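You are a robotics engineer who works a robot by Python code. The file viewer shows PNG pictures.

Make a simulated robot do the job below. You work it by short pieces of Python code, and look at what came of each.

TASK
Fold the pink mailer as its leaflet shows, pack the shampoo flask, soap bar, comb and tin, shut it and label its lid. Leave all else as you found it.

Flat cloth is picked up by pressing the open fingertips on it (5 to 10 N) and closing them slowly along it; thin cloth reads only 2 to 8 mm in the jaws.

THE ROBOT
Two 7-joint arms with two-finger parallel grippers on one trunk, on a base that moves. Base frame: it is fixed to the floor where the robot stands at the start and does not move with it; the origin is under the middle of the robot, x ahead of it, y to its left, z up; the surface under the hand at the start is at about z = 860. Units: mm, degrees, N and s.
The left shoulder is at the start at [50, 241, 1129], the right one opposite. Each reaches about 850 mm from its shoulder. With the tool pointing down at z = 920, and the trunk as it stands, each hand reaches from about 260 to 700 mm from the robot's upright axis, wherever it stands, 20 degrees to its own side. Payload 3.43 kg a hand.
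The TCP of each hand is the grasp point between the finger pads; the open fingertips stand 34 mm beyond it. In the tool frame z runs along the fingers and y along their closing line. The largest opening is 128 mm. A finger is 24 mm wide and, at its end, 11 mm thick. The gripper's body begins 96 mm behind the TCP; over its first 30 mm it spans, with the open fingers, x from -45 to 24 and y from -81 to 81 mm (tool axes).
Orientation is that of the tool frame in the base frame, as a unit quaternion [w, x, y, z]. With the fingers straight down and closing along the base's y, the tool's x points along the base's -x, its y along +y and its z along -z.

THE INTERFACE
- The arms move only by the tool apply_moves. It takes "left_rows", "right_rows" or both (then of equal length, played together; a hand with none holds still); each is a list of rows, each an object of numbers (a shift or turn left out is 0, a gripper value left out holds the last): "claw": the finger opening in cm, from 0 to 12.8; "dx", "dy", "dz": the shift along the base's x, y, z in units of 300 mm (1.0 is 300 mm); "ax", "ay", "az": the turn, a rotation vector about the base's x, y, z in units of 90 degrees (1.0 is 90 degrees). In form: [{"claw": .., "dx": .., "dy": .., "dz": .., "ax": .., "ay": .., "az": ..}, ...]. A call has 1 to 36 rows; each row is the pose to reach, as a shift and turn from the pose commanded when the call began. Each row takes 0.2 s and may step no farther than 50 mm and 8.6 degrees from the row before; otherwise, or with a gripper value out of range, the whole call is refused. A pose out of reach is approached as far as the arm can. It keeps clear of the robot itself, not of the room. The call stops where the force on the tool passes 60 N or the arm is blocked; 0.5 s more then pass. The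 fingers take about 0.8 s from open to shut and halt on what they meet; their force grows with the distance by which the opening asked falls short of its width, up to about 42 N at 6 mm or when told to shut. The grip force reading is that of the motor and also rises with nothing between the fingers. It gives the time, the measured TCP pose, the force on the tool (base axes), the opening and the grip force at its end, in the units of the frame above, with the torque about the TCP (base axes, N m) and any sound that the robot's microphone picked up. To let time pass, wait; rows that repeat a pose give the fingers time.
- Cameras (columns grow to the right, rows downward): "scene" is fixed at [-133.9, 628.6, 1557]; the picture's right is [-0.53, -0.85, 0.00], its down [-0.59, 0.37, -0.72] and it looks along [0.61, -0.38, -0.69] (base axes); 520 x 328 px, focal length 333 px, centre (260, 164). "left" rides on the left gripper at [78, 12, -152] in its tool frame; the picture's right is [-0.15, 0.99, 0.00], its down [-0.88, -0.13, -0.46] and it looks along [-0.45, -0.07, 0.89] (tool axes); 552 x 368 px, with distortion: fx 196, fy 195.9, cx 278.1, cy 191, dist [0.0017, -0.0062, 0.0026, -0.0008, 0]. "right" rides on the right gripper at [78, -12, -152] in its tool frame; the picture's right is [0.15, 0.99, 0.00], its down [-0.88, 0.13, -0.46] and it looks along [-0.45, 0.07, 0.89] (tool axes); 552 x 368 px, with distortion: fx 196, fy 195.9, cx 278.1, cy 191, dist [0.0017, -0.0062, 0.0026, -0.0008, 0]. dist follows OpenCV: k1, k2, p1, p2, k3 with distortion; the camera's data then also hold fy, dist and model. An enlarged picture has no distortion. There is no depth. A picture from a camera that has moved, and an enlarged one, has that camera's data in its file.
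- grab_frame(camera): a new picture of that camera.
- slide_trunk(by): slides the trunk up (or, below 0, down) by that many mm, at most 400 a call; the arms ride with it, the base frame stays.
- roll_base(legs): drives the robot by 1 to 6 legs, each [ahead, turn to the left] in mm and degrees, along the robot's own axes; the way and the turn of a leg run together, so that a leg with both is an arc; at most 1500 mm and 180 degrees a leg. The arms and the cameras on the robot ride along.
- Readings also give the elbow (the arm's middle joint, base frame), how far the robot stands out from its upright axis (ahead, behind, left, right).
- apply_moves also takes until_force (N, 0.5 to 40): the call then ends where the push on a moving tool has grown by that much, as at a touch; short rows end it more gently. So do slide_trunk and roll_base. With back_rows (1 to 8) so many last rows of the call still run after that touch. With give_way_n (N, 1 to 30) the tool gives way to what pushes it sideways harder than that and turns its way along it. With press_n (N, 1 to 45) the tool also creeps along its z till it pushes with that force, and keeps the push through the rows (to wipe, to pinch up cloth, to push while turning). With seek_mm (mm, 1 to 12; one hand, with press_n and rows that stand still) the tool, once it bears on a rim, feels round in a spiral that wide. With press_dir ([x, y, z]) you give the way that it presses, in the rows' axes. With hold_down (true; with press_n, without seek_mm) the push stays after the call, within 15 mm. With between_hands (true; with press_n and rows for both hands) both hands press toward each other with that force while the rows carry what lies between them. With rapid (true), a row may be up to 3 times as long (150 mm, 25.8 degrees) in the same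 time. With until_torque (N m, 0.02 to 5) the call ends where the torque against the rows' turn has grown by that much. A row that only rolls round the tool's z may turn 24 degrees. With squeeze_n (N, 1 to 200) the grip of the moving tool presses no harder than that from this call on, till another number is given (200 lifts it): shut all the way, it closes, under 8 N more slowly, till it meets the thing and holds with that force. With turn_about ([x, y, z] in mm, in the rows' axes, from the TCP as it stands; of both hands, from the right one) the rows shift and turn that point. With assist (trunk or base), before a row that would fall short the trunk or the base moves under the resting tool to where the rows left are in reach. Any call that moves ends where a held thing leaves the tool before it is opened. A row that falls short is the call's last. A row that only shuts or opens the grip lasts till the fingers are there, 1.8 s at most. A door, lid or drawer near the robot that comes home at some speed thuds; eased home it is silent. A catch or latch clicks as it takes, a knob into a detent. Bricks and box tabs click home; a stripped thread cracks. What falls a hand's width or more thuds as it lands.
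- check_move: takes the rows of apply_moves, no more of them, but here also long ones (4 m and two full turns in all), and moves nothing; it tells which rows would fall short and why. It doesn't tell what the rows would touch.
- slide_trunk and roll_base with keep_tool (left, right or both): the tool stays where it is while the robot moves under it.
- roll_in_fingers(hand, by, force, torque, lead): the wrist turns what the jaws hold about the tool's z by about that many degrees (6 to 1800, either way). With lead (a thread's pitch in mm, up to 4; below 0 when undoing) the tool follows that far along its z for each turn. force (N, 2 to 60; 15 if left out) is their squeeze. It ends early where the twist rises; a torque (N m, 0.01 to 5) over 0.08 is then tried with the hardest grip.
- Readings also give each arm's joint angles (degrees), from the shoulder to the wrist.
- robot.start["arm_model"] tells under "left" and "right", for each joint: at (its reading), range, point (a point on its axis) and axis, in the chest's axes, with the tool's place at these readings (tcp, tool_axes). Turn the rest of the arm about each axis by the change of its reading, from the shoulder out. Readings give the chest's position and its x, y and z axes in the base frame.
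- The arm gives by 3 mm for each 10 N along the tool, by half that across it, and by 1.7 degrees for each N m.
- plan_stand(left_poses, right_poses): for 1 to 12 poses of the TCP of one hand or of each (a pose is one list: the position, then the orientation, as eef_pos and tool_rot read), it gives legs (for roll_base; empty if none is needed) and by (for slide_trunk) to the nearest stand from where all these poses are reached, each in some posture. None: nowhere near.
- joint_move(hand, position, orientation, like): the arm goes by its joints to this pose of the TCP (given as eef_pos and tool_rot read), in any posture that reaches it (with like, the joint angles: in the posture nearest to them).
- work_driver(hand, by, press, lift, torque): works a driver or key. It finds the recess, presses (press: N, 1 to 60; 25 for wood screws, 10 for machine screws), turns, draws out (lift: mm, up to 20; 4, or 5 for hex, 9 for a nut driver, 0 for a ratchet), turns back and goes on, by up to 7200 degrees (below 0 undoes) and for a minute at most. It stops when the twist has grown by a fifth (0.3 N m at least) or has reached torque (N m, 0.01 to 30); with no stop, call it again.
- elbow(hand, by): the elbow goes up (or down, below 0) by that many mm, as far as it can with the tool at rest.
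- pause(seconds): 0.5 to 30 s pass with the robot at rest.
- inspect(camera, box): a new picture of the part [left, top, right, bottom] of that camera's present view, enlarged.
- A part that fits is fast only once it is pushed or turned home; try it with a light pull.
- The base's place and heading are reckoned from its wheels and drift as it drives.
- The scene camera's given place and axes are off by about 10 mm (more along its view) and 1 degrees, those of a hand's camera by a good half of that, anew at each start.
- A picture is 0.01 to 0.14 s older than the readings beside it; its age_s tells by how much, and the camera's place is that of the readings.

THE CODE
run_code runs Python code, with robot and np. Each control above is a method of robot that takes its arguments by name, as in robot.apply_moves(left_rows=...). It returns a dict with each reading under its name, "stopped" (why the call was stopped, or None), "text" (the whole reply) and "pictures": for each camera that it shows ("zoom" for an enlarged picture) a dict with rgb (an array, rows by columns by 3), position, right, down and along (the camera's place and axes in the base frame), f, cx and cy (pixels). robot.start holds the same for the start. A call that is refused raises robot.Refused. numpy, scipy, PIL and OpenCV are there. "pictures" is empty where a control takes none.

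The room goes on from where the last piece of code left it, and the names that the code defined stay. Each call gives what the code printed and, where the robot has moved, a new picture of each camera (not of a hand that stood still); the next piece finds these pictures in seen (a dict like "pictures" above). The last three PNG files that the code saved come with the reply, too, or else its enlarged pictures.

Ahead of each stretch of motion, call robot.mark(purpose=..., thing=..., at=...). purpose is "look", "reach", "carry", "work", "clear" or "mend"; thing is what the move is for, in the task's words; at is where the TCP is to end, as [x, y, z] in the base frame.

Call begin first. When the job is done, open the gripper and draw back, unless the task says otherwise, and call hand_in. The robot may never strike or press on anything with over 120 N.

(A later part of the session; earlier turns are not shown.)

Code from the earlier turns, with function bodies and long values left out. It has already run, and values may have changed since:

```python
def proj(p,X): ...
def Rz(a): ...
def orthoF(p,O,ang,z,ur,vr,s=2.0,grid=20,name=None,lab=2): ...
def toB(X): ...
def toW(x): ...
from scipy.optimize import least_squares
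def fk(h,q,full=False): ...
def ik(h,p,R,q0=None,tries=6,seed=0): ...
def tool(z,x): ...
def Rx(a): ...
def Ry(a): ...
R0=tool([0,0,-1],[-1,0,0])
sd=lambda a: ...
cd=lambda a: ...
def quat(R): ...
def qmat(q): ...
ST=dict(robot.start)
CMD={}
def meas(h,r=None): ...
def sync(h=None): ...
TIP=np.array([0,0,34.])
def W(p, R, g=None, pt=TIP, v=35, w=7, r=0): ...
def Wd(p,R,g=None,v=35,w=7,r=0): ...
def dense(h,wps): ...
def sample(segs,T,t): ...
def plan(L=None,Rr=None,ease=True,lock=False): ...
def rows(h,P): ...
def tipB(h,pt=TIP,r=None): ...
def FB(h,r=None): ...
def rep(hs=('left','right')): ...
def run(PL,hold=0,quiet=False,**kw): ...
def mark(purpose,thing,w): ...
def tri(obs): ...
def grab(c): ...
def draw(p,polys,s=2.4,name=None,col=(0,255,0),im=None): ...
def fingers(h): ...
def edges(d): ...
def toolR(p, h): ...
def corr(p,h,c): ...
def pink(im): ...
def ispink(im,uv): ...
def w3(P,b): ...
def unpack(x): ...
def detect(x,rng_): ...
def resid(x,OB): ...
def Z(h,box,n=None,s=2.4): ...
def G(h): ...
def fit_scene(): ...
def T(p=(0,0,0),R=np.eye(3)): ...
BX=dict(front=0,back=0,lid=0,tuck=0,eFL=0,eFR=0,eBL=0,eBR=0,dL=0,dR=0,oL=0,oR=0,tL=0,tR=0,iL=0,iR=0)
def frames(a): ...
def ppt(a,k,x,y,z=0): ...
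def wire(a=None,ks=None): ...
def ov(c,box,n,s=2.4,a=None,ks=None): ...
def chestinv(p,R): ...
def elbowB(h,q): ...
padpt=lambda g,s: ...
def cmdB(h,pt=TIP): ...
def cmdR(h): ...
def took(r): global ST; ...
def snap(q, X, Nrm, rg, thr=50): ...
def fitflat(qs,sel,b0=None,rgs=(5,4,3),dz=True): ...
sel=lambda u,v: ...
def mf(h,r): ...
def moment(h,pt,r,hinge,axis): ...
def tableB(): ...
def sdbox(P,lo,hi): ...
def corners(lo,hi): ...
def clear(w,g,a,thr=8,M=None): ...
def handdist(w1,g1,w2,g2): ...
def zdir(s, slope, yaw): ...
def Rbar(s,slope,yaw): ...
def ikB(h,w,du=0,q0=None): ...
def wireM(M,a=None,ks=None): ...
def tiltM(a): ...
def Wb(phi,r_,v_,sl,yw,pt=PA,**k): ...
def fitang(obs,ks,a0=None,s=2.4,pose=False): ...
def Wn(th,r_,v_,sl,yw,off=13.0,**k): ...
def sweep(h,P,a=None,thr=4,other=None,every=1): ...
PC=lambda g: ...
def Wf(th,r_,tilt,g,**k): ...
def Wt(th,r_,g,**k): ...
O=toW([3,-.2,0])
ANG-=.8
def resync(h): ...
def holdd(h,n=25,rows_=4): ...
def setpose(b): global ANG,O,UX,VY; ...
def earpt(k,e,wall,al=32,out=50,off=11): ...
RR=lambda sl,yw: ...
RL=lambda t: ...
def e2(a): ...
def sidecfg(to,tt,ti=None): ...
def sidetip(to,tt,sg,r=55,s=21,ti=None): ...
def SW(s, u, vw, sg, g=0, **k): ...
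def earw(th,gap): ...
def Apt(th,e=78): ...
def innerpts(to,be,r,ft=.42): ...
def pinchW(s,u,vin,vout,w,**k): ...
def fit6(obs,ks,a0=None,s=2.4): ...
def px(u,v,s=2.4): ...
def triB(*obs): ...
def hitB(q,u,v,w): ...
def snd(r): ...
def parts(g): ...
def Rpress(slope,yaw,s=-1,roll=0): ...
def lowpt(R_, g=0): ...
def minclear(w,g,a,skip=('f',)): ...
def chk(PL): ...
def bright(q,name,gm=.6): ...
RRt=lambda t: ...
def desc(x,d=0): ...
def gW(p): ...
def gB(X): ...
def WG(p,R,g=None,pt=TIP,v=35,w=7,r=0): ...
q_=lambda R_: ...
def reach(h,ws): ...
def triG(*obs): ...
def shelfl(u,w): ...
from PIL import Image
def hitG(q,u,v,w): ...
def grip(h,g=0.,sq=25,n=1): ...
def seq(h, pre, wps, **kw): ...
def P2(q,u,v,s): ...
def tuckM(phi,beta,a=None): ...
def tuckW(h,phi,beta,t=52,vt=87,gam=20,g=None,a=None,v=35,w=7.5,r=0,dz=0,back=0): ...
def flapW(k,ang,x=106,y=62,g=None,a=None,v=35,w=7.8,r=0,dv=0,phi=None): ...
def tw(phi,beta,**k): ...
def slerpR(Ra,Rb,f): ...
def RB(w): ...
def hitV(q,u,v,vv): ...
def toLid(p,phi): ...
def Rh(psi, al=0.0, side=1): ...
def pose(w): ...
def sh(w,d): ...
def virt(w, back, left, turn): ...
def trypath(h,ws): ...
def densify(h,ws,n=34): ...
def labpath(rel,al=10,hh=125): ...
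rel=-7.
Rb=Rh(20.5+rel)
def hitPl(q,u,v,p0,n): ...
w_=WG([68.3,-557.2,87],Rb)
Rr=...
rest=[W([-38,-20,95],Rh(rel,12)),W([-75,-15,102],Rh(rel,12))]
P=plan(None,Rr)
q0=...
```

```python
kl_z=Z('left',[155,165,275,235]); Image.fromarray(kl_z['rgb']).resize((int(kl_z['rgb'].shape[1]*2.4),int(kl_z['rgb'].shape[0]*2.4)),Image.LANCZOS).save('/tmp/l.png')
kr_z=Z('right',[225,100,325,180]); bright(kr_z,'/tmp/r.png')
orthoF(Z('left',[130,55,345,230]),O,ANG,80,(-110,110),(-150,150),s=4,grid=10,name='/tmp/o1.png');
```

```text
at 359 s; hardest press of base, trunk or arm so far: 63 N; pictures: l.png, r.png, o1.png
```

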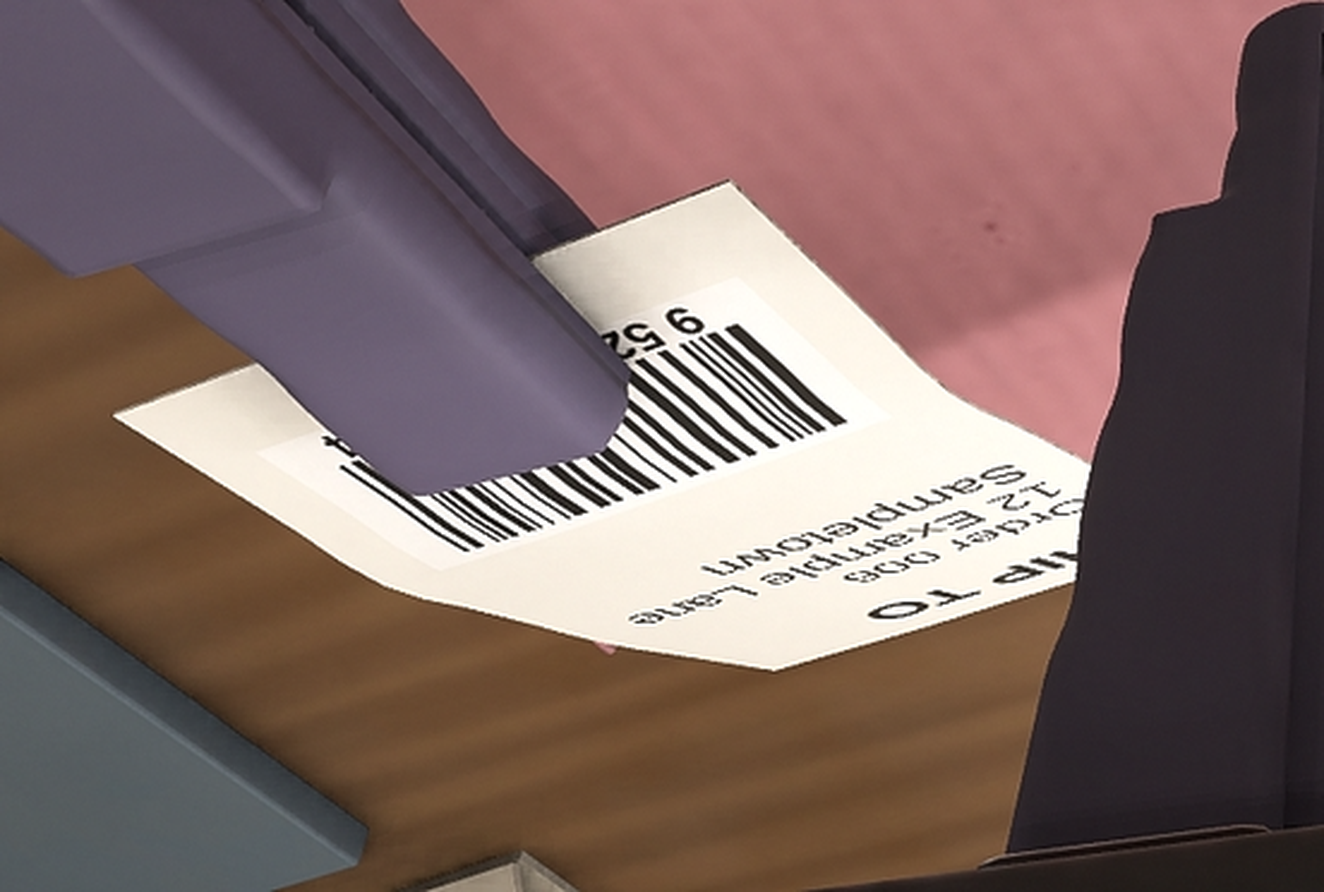

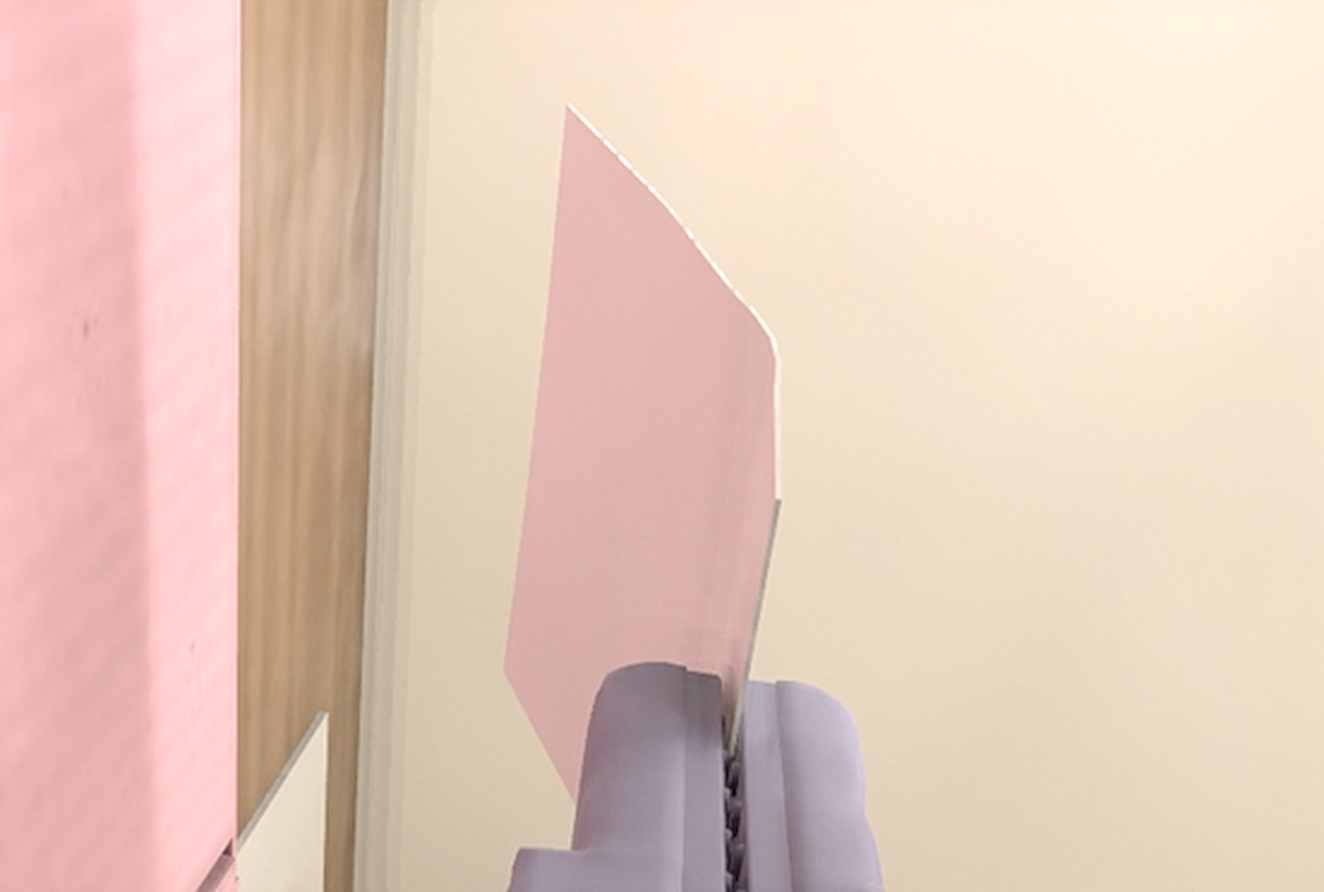

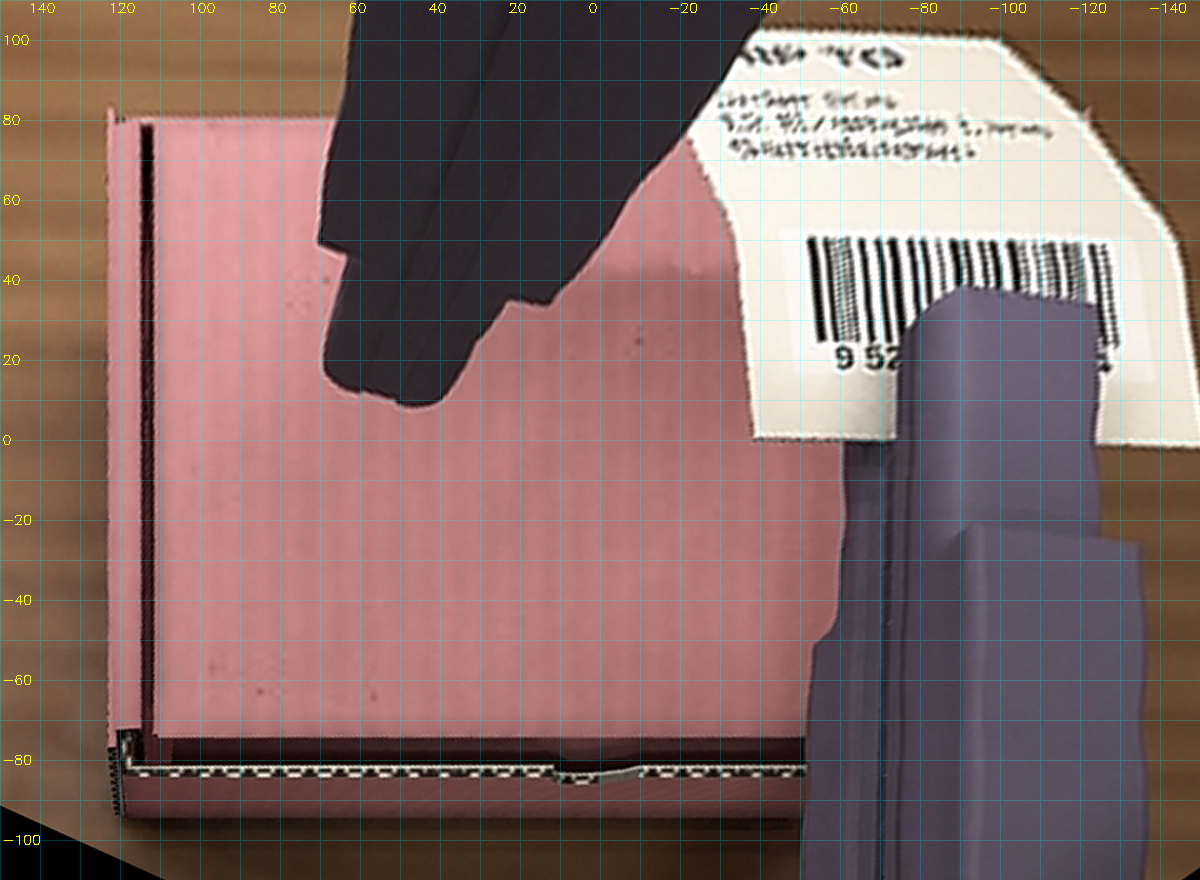

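```python
print('NL',triB((kl_z,731,180),(kr_z,780,499))); print('FR',triB((kl_z,775,669),(kr_z,505,670))); print('joint L',triB((kl_z,945,388),(kr_z,774,345)))
def labpts(x):
    u0,v0,w0,yaw,a1,a2,a3=x; Rm=Rz(yaw); pts=[np.zeros(3)]
    for a_ in (a1,a2,a3): pts.append(pts[-1]+110/3*np.array([np.cos(np.radians(a_)),0,-np.sin(np.radians(a_))]))
    return {(i,s):Rm@(p_+[0,s*37.5,0])+[u0,v0,w0] for i,p_ in enumerate(pts) for s in (1,-1)}
ob=[(kl_z,731,180,(0,1)),(kl_z,113,414,(0,-1)),(kl_z,775,669,(3,-1)),(kl_z,380,584,(1,-1)),(kl_z,945,388,(1,1)),(kr_z,780,499,(0,1)),(kr_z,505,670,(3,-1)),(kr_z,570,104,(3,1)),(kr_z,774,345,(1,1))]
def res(x,ob):
    Pn=labpts(x); return np.concatenate([(proj(q,toW(Pn[k]))-np.array(px(u,v)))/q['f']*np.linalg.norm(toW(Pn[k])-q['position']) for q,u,v,k in ob]+[[(x[6]-x[5]-5)*.2]])
for o in (ob,ob[:5],ob[5:]):
    s=least_squares(res,[-54,-20,166,0,8,25,30],args=(o,)); Pn=labpts(s.x); print(s.x.round(1),'far mid',((Pn[3,1]+Pn[3,-1])/2).round(1),np.abs(s.fun).max().round(1))
print(tipB('right'))
```

```text
NL (array([-56.1436962 ,  17.97260695, 169.89160432]), [0.5, 0.5])
FR (array([ 47.59712502, -54.83023824, 130.37836764]), [0.2, 0.2])
joint L (array([-20.20652759,  17.82617947, 164.97894507]), [0.6, 0.6])
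[-56.1 -19.1 168.8   0.8   7.3  24.   28.6] far mid [ 46.  -17.7 131.6] 2.0
[-54.1 -20.8 165.5   0.7   6.9  23.7  28.2] far mid [ 48.2 -19.6 129. ] 1.3
[-49.7 -22.5 169.7   1.4   7.9  25.1  30. ] far mid [ 51.6 -20.  130.8] 1.3
[-36.63128233 -20.94669679 164.15777941]
at 359 s; hardest press of base, trunk or arm so far: 63 N; pictures: none, as the robot has not moved
```

```python
def Rl(al,yaw=0.): return Rz(yaw)@Ry(al)@Rh(rel,0)
def labW(u0,w0,al,v0=-19.5,yaw=0.,**k):
    # pose of the right hand for the label's near edge at (u0,v0,w0)
    d=Rz(yaw)@Ry(al)@np.array([17.6,0,0]); return W(np.array([u0,v0,w0])+d,Rl(al,yaw),0,**k)
RP=Rz(-5)@Ry(-17)@R0
Rr=[labW(-45.5,124,8,v=12)]; L=[W([22,58,130],RP,30,v=18)]
P=plan(L,Rr)
rest=plan([W([40,-20,110],RP,30),W([40,-20,84],RP,30)],[labW(-45.5,117,8),labW(-51.5,97,12)],lock=True)
print(handdist(L[-1],30,Rr[-1],0),handdist(W([40,-20,84],RP),30,labW(-51.5,97,12),0),clear(labW(-51.5,97,12),0,BX,8))
if chk(plan(L+[W([40,-20,110],RP,30),W([40,-20,84],RP,30)],Rr+[labW(-45.5,117,8),labW(-51.5,97,12)],lock=True)) and chk(P):
    r=run(P,squeeze_n=200); print(r['stopped'])
    kl_z=Z('left',[120,60,330,230]); Image.fromarray(kl_z['rgb']).resize((int(kl_z['rgb'].shape[1]*2.4),int(kl_z['rgb'].shape[0]*2.4)),Image.LANCZOS).save('/tmp/l.png')
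    kr_z=Z('right',[205,90,325,180]); bright(kr_z,'/tmp/r.png')
    orthoF(kl_z,O,ANG,82,(-110,110),(-150,150),s=4,grid=10,name='/tmp/o1.png');
```

```text
50 43 F-/front:8 f-/lid:6 F-/lid:8
8 rows: every row is in reach
5 rows: every row is in reach
t 360.7
 left: tip [ 20.8  55.6 128.1] z [ 0.29 -0.02 -0.96] F [ 0.8  0.9 -0.3] T [ 0.02  0.   -0.01] gap 30.0 gf 0.0 err [-0.9 -2.5 -1.8] q [113, 9, -109, 60, 106, -77, 42]
 right: tip [-27.6 -18.9 122.4] z [ 0.98 -0.13 -0.13] F [-0.8  1.1  0.6] T [-0.04 -0.04 -0.02] gap 0.0 gf 39.2 err [0.4 0.7 0.7] q [20, -9, -47, 108, -55, -74, 137]
None
at 361 s; hardest press of base, trunk or arm so far: 63 N; pictures: scene, right, left, l.png, r.png, o1.png
```

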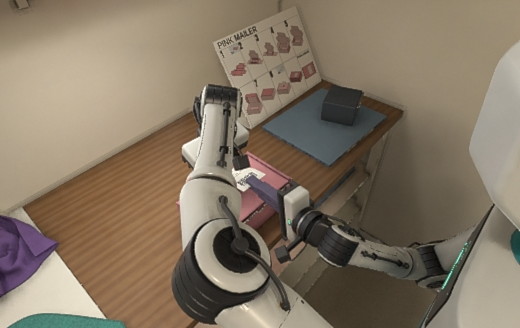

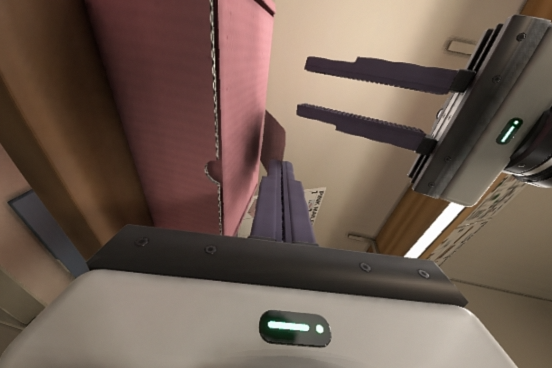

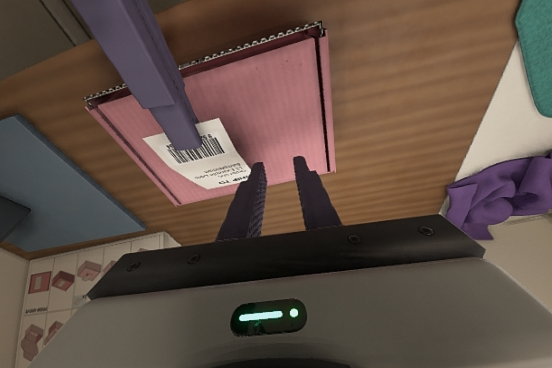

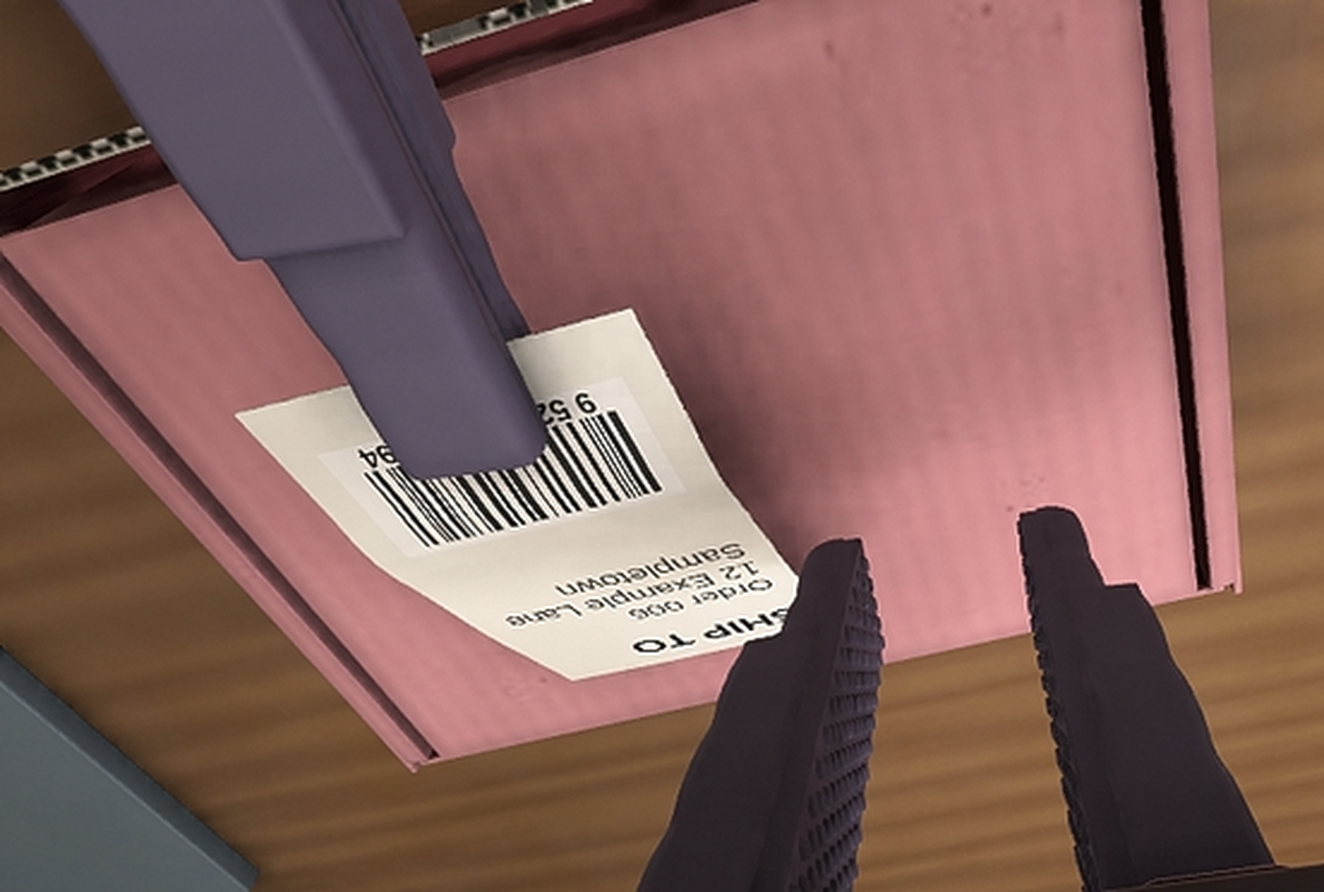

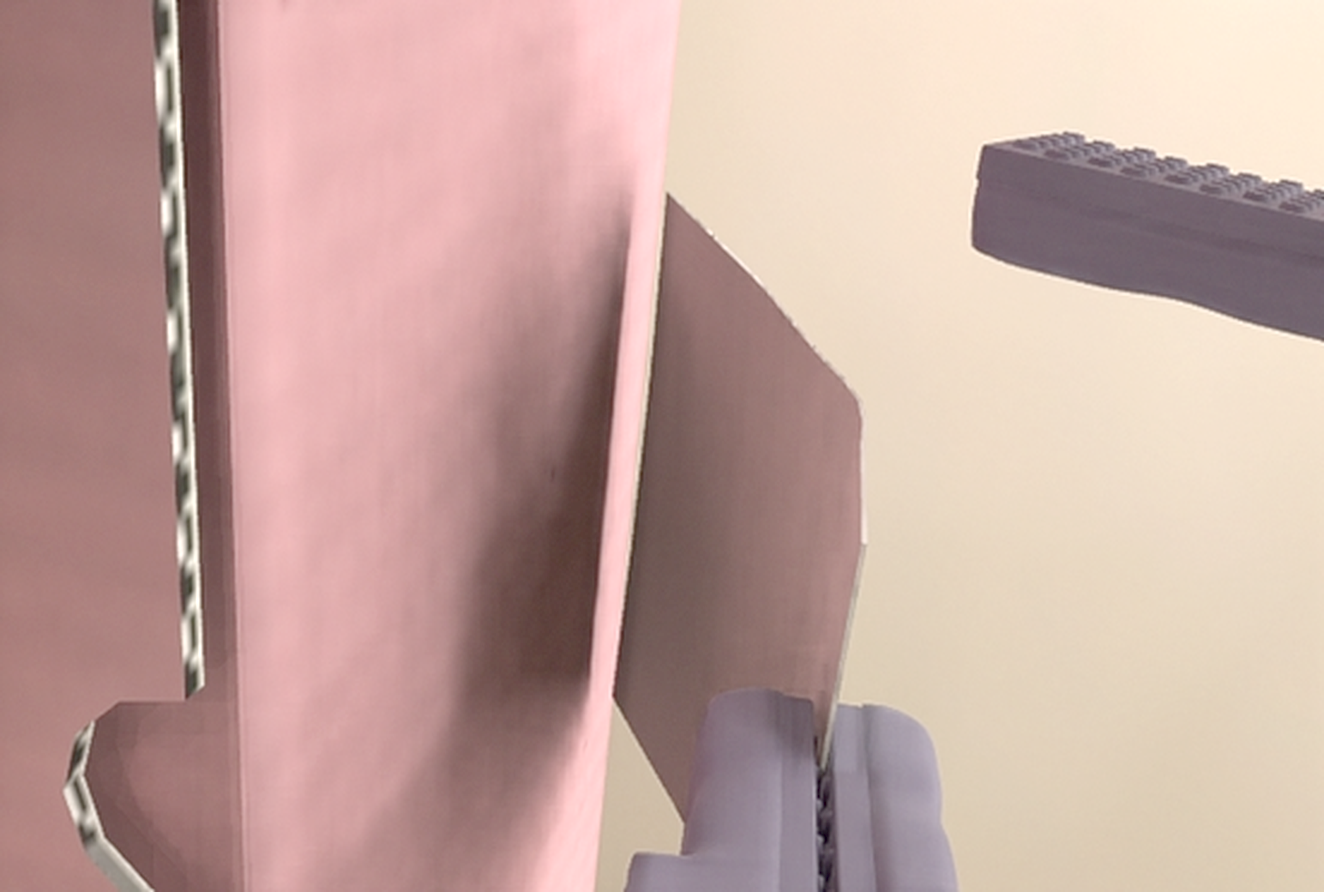

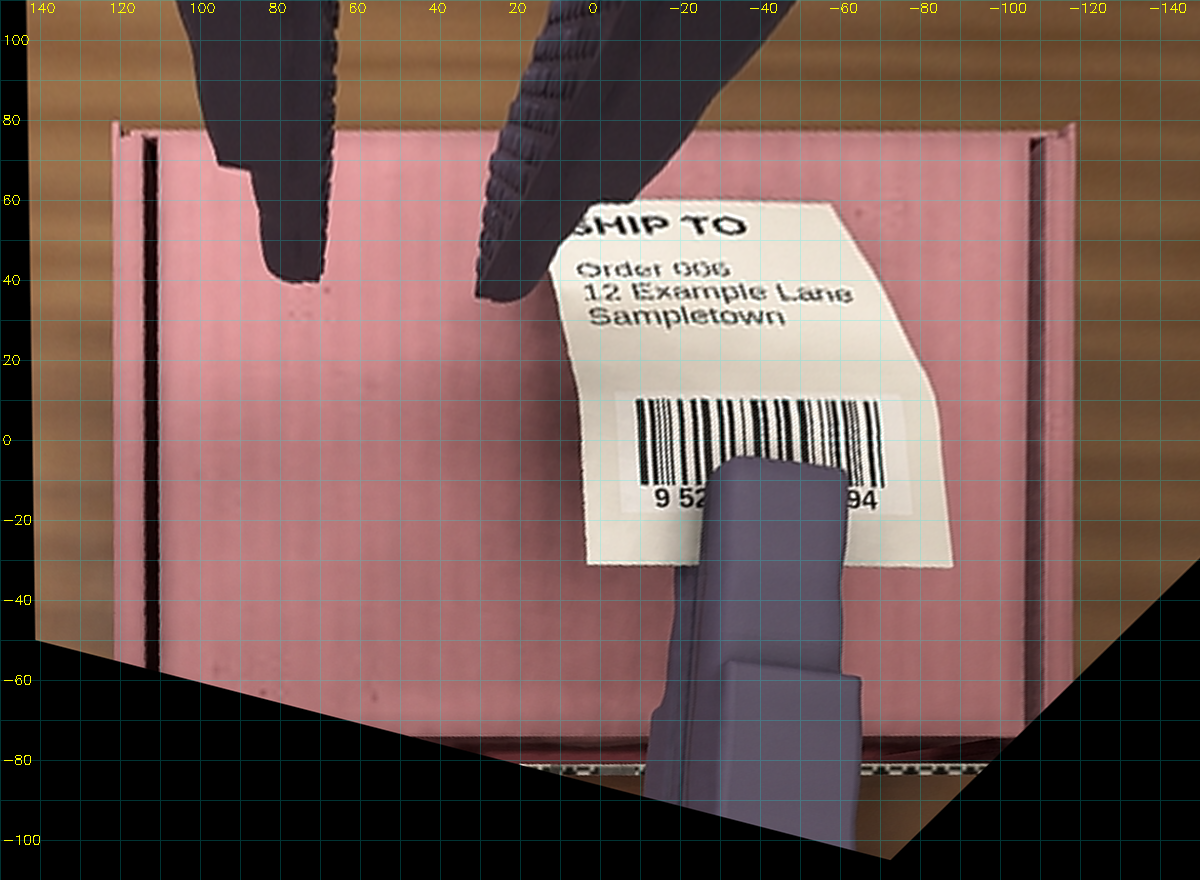

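```python
v0=-22.0; yw=0.5
Rr=[labW(-43.7,116.5,8,v0,yw,v=4),labW(-47.6,107,10,v0,yw,v=5),labW(-49.6,97.5,12,v0,yw,v=5)]
P=plan(None,Rr)
if chk(P):
    r=run(P,hold=1,until_force=5); print(r['stopped']); snd(r)
    kl_z=Z('left',[120,60,330,230]); 
    kr_z=Z('right',[205,90,325,180]); bright(kr_z,'/tmp/r.png')
    orthoF(kl_z,O,ANG,80,(-110,110),(-150,150),s=4,grid=10,name='/tmp/o1.png');
```

```text
7 rows: every row is in reach
t 362.4
 right: tip [-32.2 -22.1  92.9] z [ 0.97 -0.12 -0.2 ] F [-1.  -0.2 -0.2] T [-0.02  0.02  0.04] gap 0.0 gf 39.4 err [ 0.2 -0.1 -1.1] q [18, -8, -46, 108, -53, -74, 135]
None
sound: []
at 362 s; hardest press of base, trunk or arm so far: 63 N; pictures: scene, right, r.png, o1.png
```

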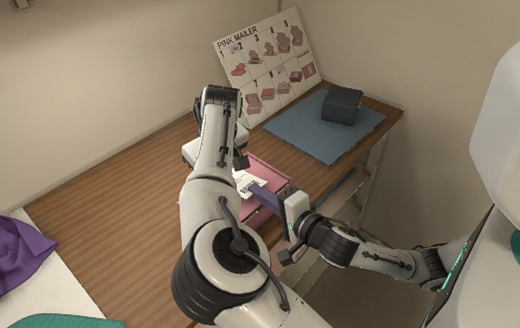

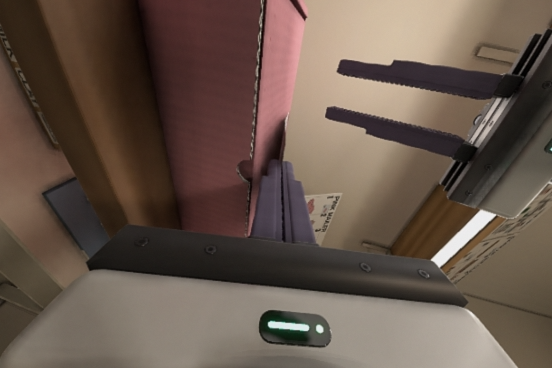

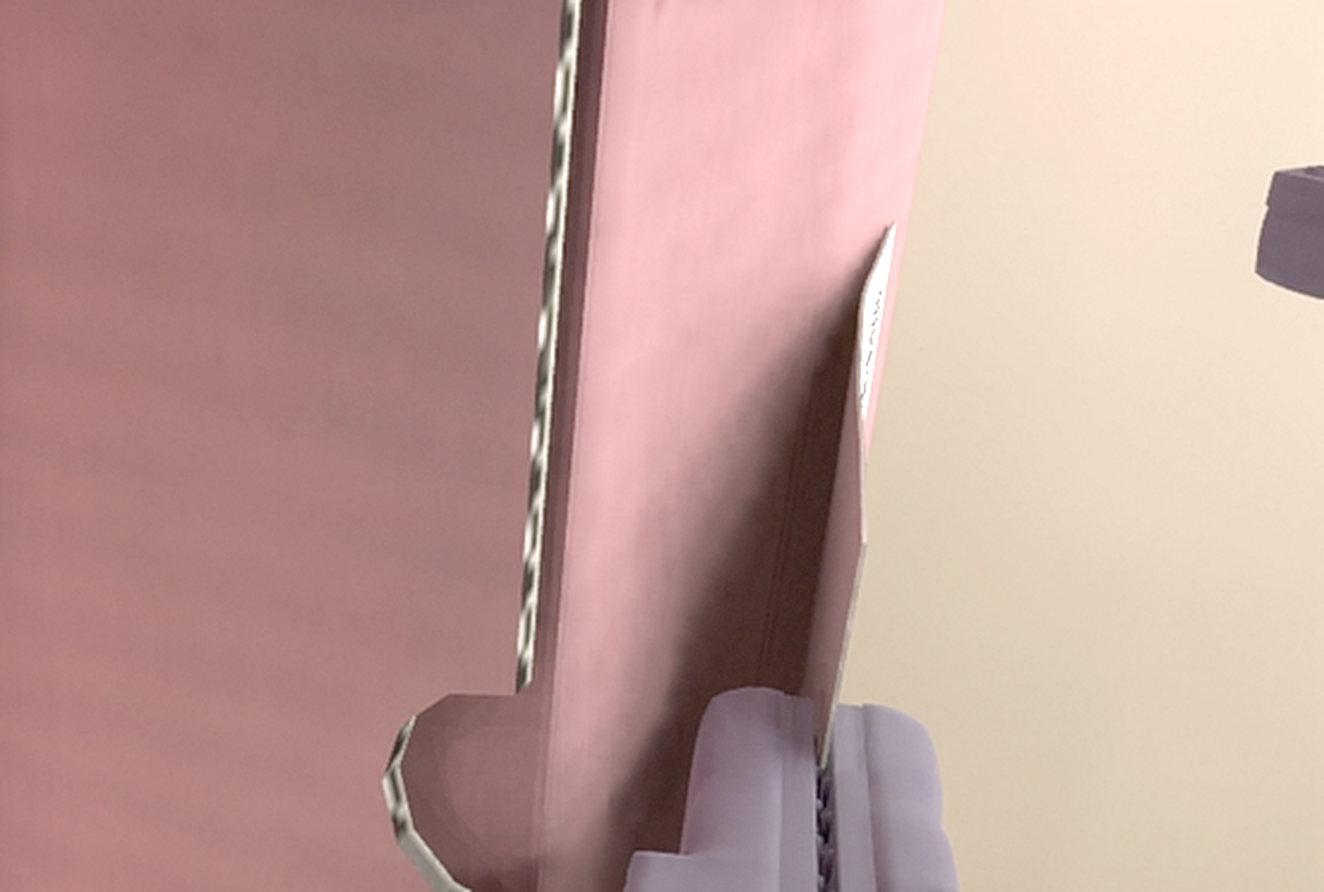

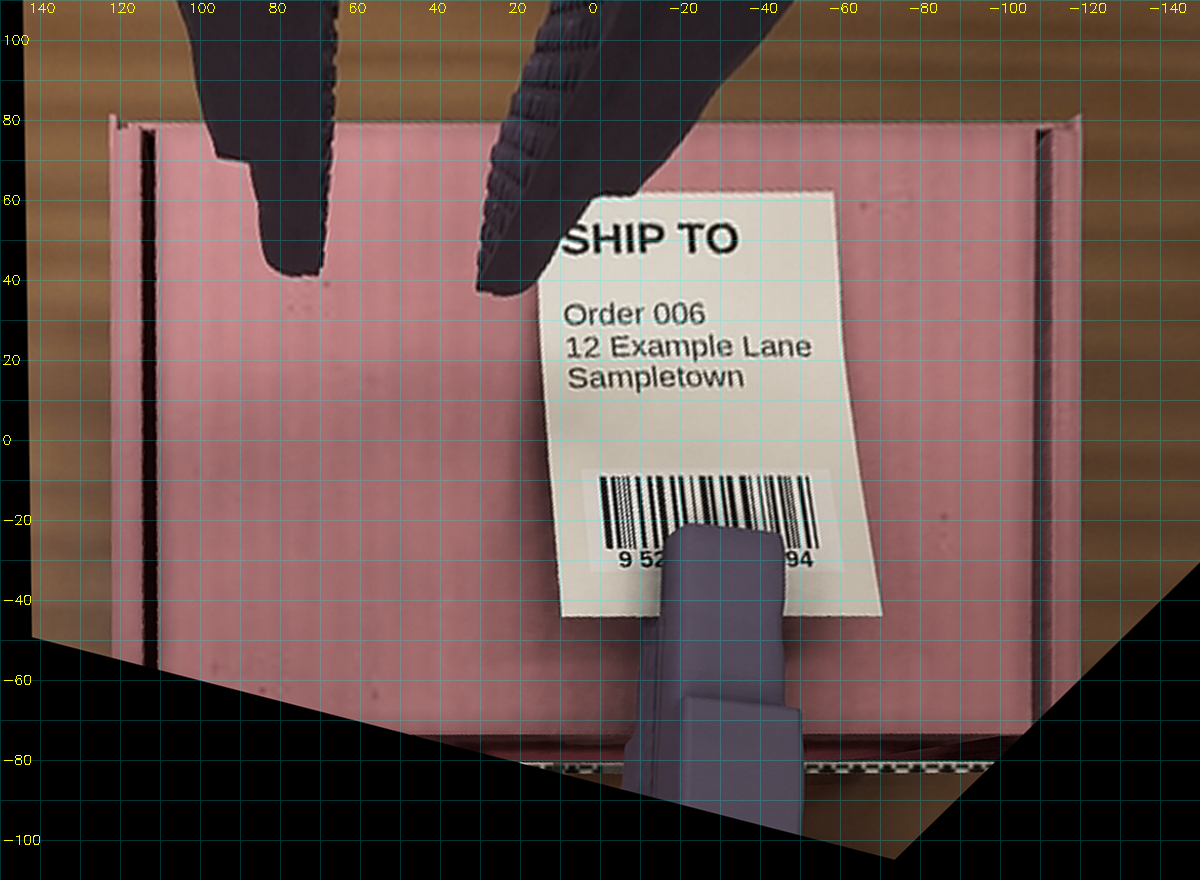

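```python
v0=-20.2
Rr=[labW(-53.8,97.5,12,v0,yw,v=2)]; L=[W([38,-12,112],RP,30,v=22)]
P=plan(L,Rr)
if chk(P):
    mark('reach','label',W([40,-19,83],RP)); r=run(P,squeeze_n=200); print(r['stopped']); snd(r)
    kl_z=Z('left',[140,30,400,230]); 
    orthoF(kl_z,O,ANG,80,(-110,110),(-150,150),s=4,grid=10,name='/tmp/o1.png');
```

```text
5 rows: every row is in reach
t 364.4
 left: tip [ 37.  -13.6 111.2] z [ 0.29 -0.03 -0.96] F [-0.2 -0.2  0.4] T [0.   0.01 0.01] gap 30.0 gf 0.0 err [-0.8 -1.6 -0.7] q [108, -6, -109, 42, 107, -77, 39]
 right: tip [-35.1 -20.9  93.5] z [ 0.97 -0.12 -0.2 ] F [ 0.3  0.2 -0.1] T [ 0.01 -0.   -0.01] gap 0.0 gf 38.8 err [ 1.5 -0.7 -0.5] q [18, -9, -47, 109, -53, -75, 135]
None
sound: []
at 364 s; hardest press of base, trunk or arm so far: 63 N; pictures: scene, right, left, o1.png
```

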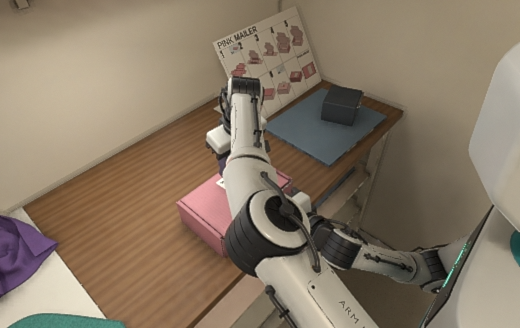

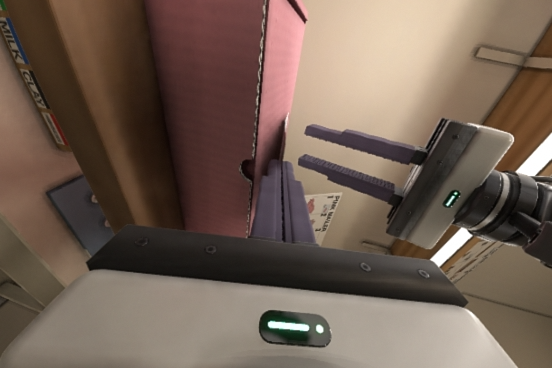

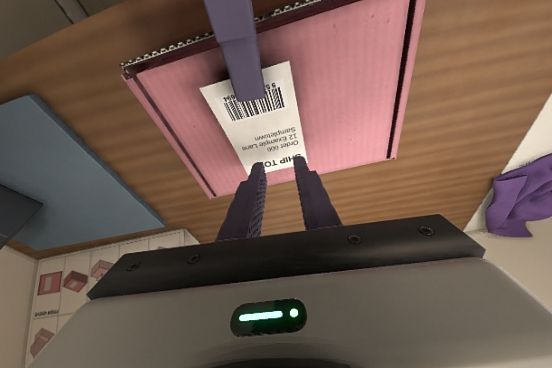

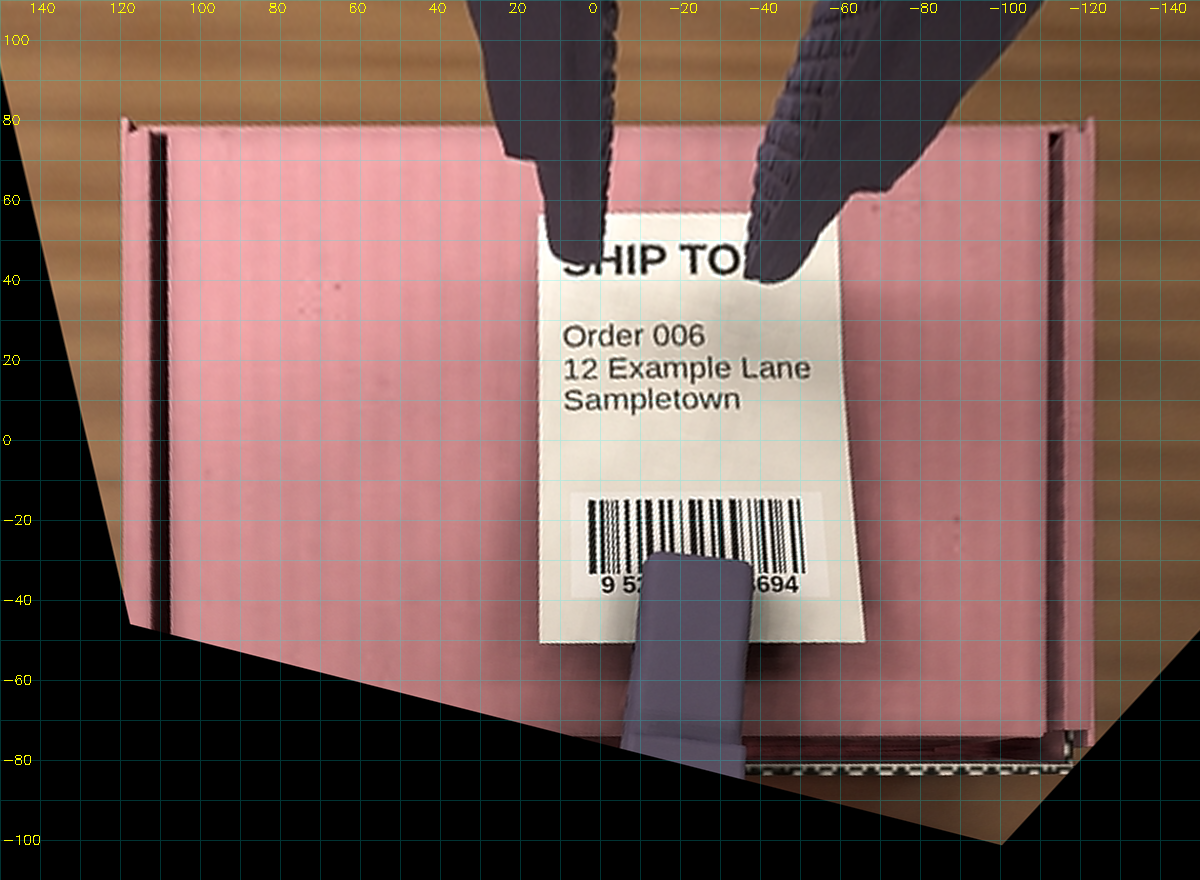

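```python
L=[W([48,-20.3,90],RP,30,v=14)]
P=plan(L,None)
if chk(plan(L+[W([48,-20.3,76],RP,30)],None)):
    mark('work','label',W([48,-20.3,82],RP)); r=run(P,squeeze_n=200)
    r=run(plan([W([48,-20.3,77],RP,30,v=3.2)],None,ease=False),until_force=3); print(r['stopped'])
    p,R=CMD['left']
    r=run({'left':[(p,R,30.)]*4},press_n=10,press_dir=[0,0,-1],hold_down=True); print(r['stopped']); snd(r); rep(['right'])
    kr_z=Z('right',[205,90,345,190]); bright(kr_z,'/tmp/r.png')
    kl_z=Z('left',[140,10,420,230]); orthoF(kl_z,O,ANG,80,(-110,110),(-150,150),s=4,grid=10,name='/tmp/o1.png');
```

```text
4 rows: every row is in reach
t 365.2
 left: tip [ 48.5 -23.3  88.1] z [ 0.28 -0.03 -0.96] F [-0.5  0.5 -0.3] T [-0.03  0.03 -0.01] gap 30.0 gf 0.1 err [ 0.8 -3.  -1.8] q [104, -10, -109, 34, 106, -77, 36]
 >> stopped in row 5 (left hand): the force on the tool changed by as much as was asked; the commanded pose now lies on the row's line, as far along as the tool got 
t 366.6
 left: tip [ 48.2 -22.   83.7] z [ 0.29 -0.03 -0.96] F [-0.4  0.1  1.6] T [ 0.01 -0.01  0.03] gap 30.0 gf 0.1 err [0. 0. 0.] q [104, -9, -109, 35, 105, -76, 37]
stopped in row 5 (left hand): the force on the tool changed by as much as was asked; the commanded pose now lies on the row's line, as far along as the tool got
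t 367.6
 left: tip [ 47.9 -22.4  82.9] z [ 0.29 -0.02 -0.96] F [0.  0.  9.3] T [0.09 0.02 0.03] gap 29.8 gf 0.0 err [-0.4  0.   2.7] q [104, -9, -109, 35, 105, -76, 37]
None
sound: []
 right: tip [-34.9 -21.   93.6] z [ 0.97 -0.12 -0.2 ] F [ 3.   0.3 -0.5] T [-0.11  0.04  0.05] gap 0.0 gf 38.9 err [ 1.7 -0.8 -0.5] q [18, -9, -47, 109, -53, -75, 135]
at 368 s; hardest press of base, trunk or arm so far: 63 N; pictures: scene, left, r.png, o1.png
```

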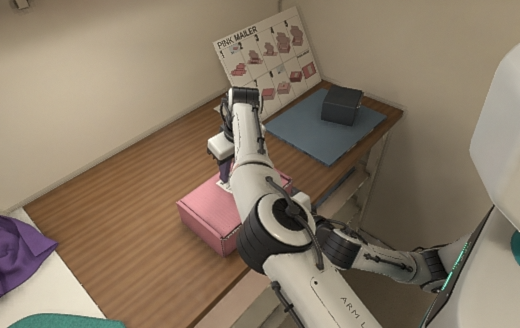

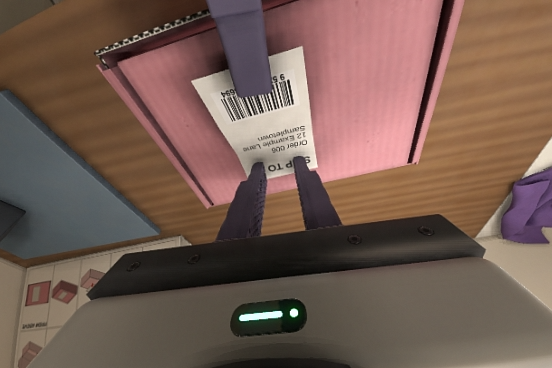

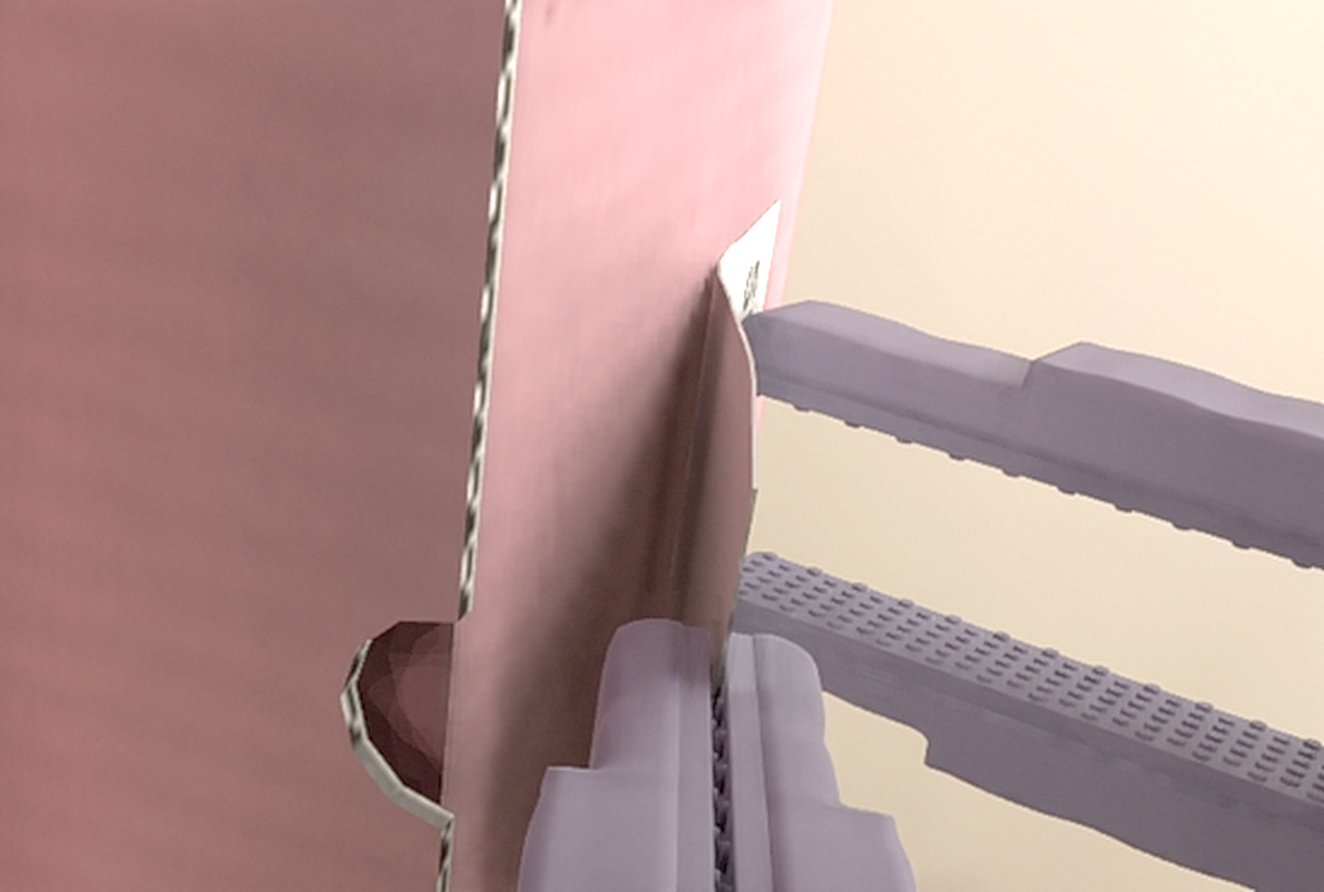

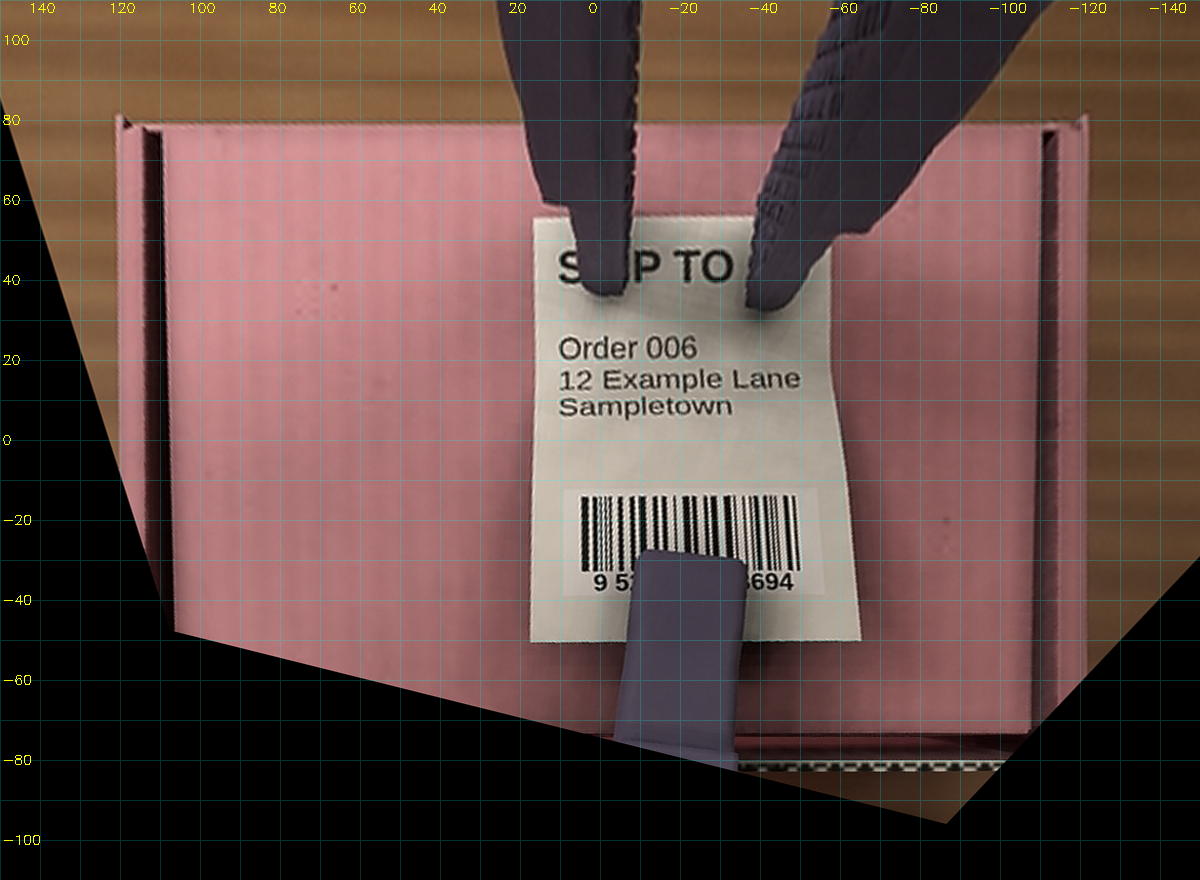

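```python
p,R=CMD['right']; up=np.array([0,0,1.])
pre=[(p+up*.7,R,7.),(p+up*1.2,R,7.),(p+up*1.2-R[:,2]*3,R,7.)]
w1=dict(p=p+up*1.2-R[:,2]*30,R=R,g=7,pt=TIP,v=12,w=7,r=1.)
Rr=[w1,W([-92,-130,128],Rl(10,12),20,v=30)]
P=seq('right',pre,Rr); sweep('right',P['right'][3:],thr=2)
print(handdist(Rr[-1],20,W([-28,-22,80],RP),30))
if chk(P):
    mark('clear','label',Rr[-1]); r=run(P); print(r['stopped']); snd(r); rep(['left'])
    kr_z=Z('right',[170,0,330,150]); bright(kr_z,'/tmp/r.png')
    kl_z=Z('left',[140,10,420,230]); orthoF(kl_z,O,ANG,78,(-110,110),(-150,150),s=4,grid=10,name='/tmp/o1.png');
```

```text
55
11 rows: every row is in reach
t 371.2
 right: tip [ -93.9 -130.6  128.6] z [ 0.98  0.08 -0.17] F [ 0.1 -0.2 -0.6] T [-0.01  0.03  0.04] gap 23.0 gf 0.0 err [-1.9 -0.4  0.4] q [11, 19, -37, 141, -26, -73, 127]
None
sound: []
 left: tip [ 47.8 -22.4  82.9] z [ 0.29 -0.02 -0.96] F [ 0.5 -0.7  9.7] T [0.04 0.02 0.  ] gap 29.8 gf 0.0 err [-0.5  0.1  2.7] q [104, -9, -109, 35, 105, -76, 37]
at 371 s; hardest press of base, trunk or arm so far: 63 N; pictures: scene, right, r.png, o1.png
```

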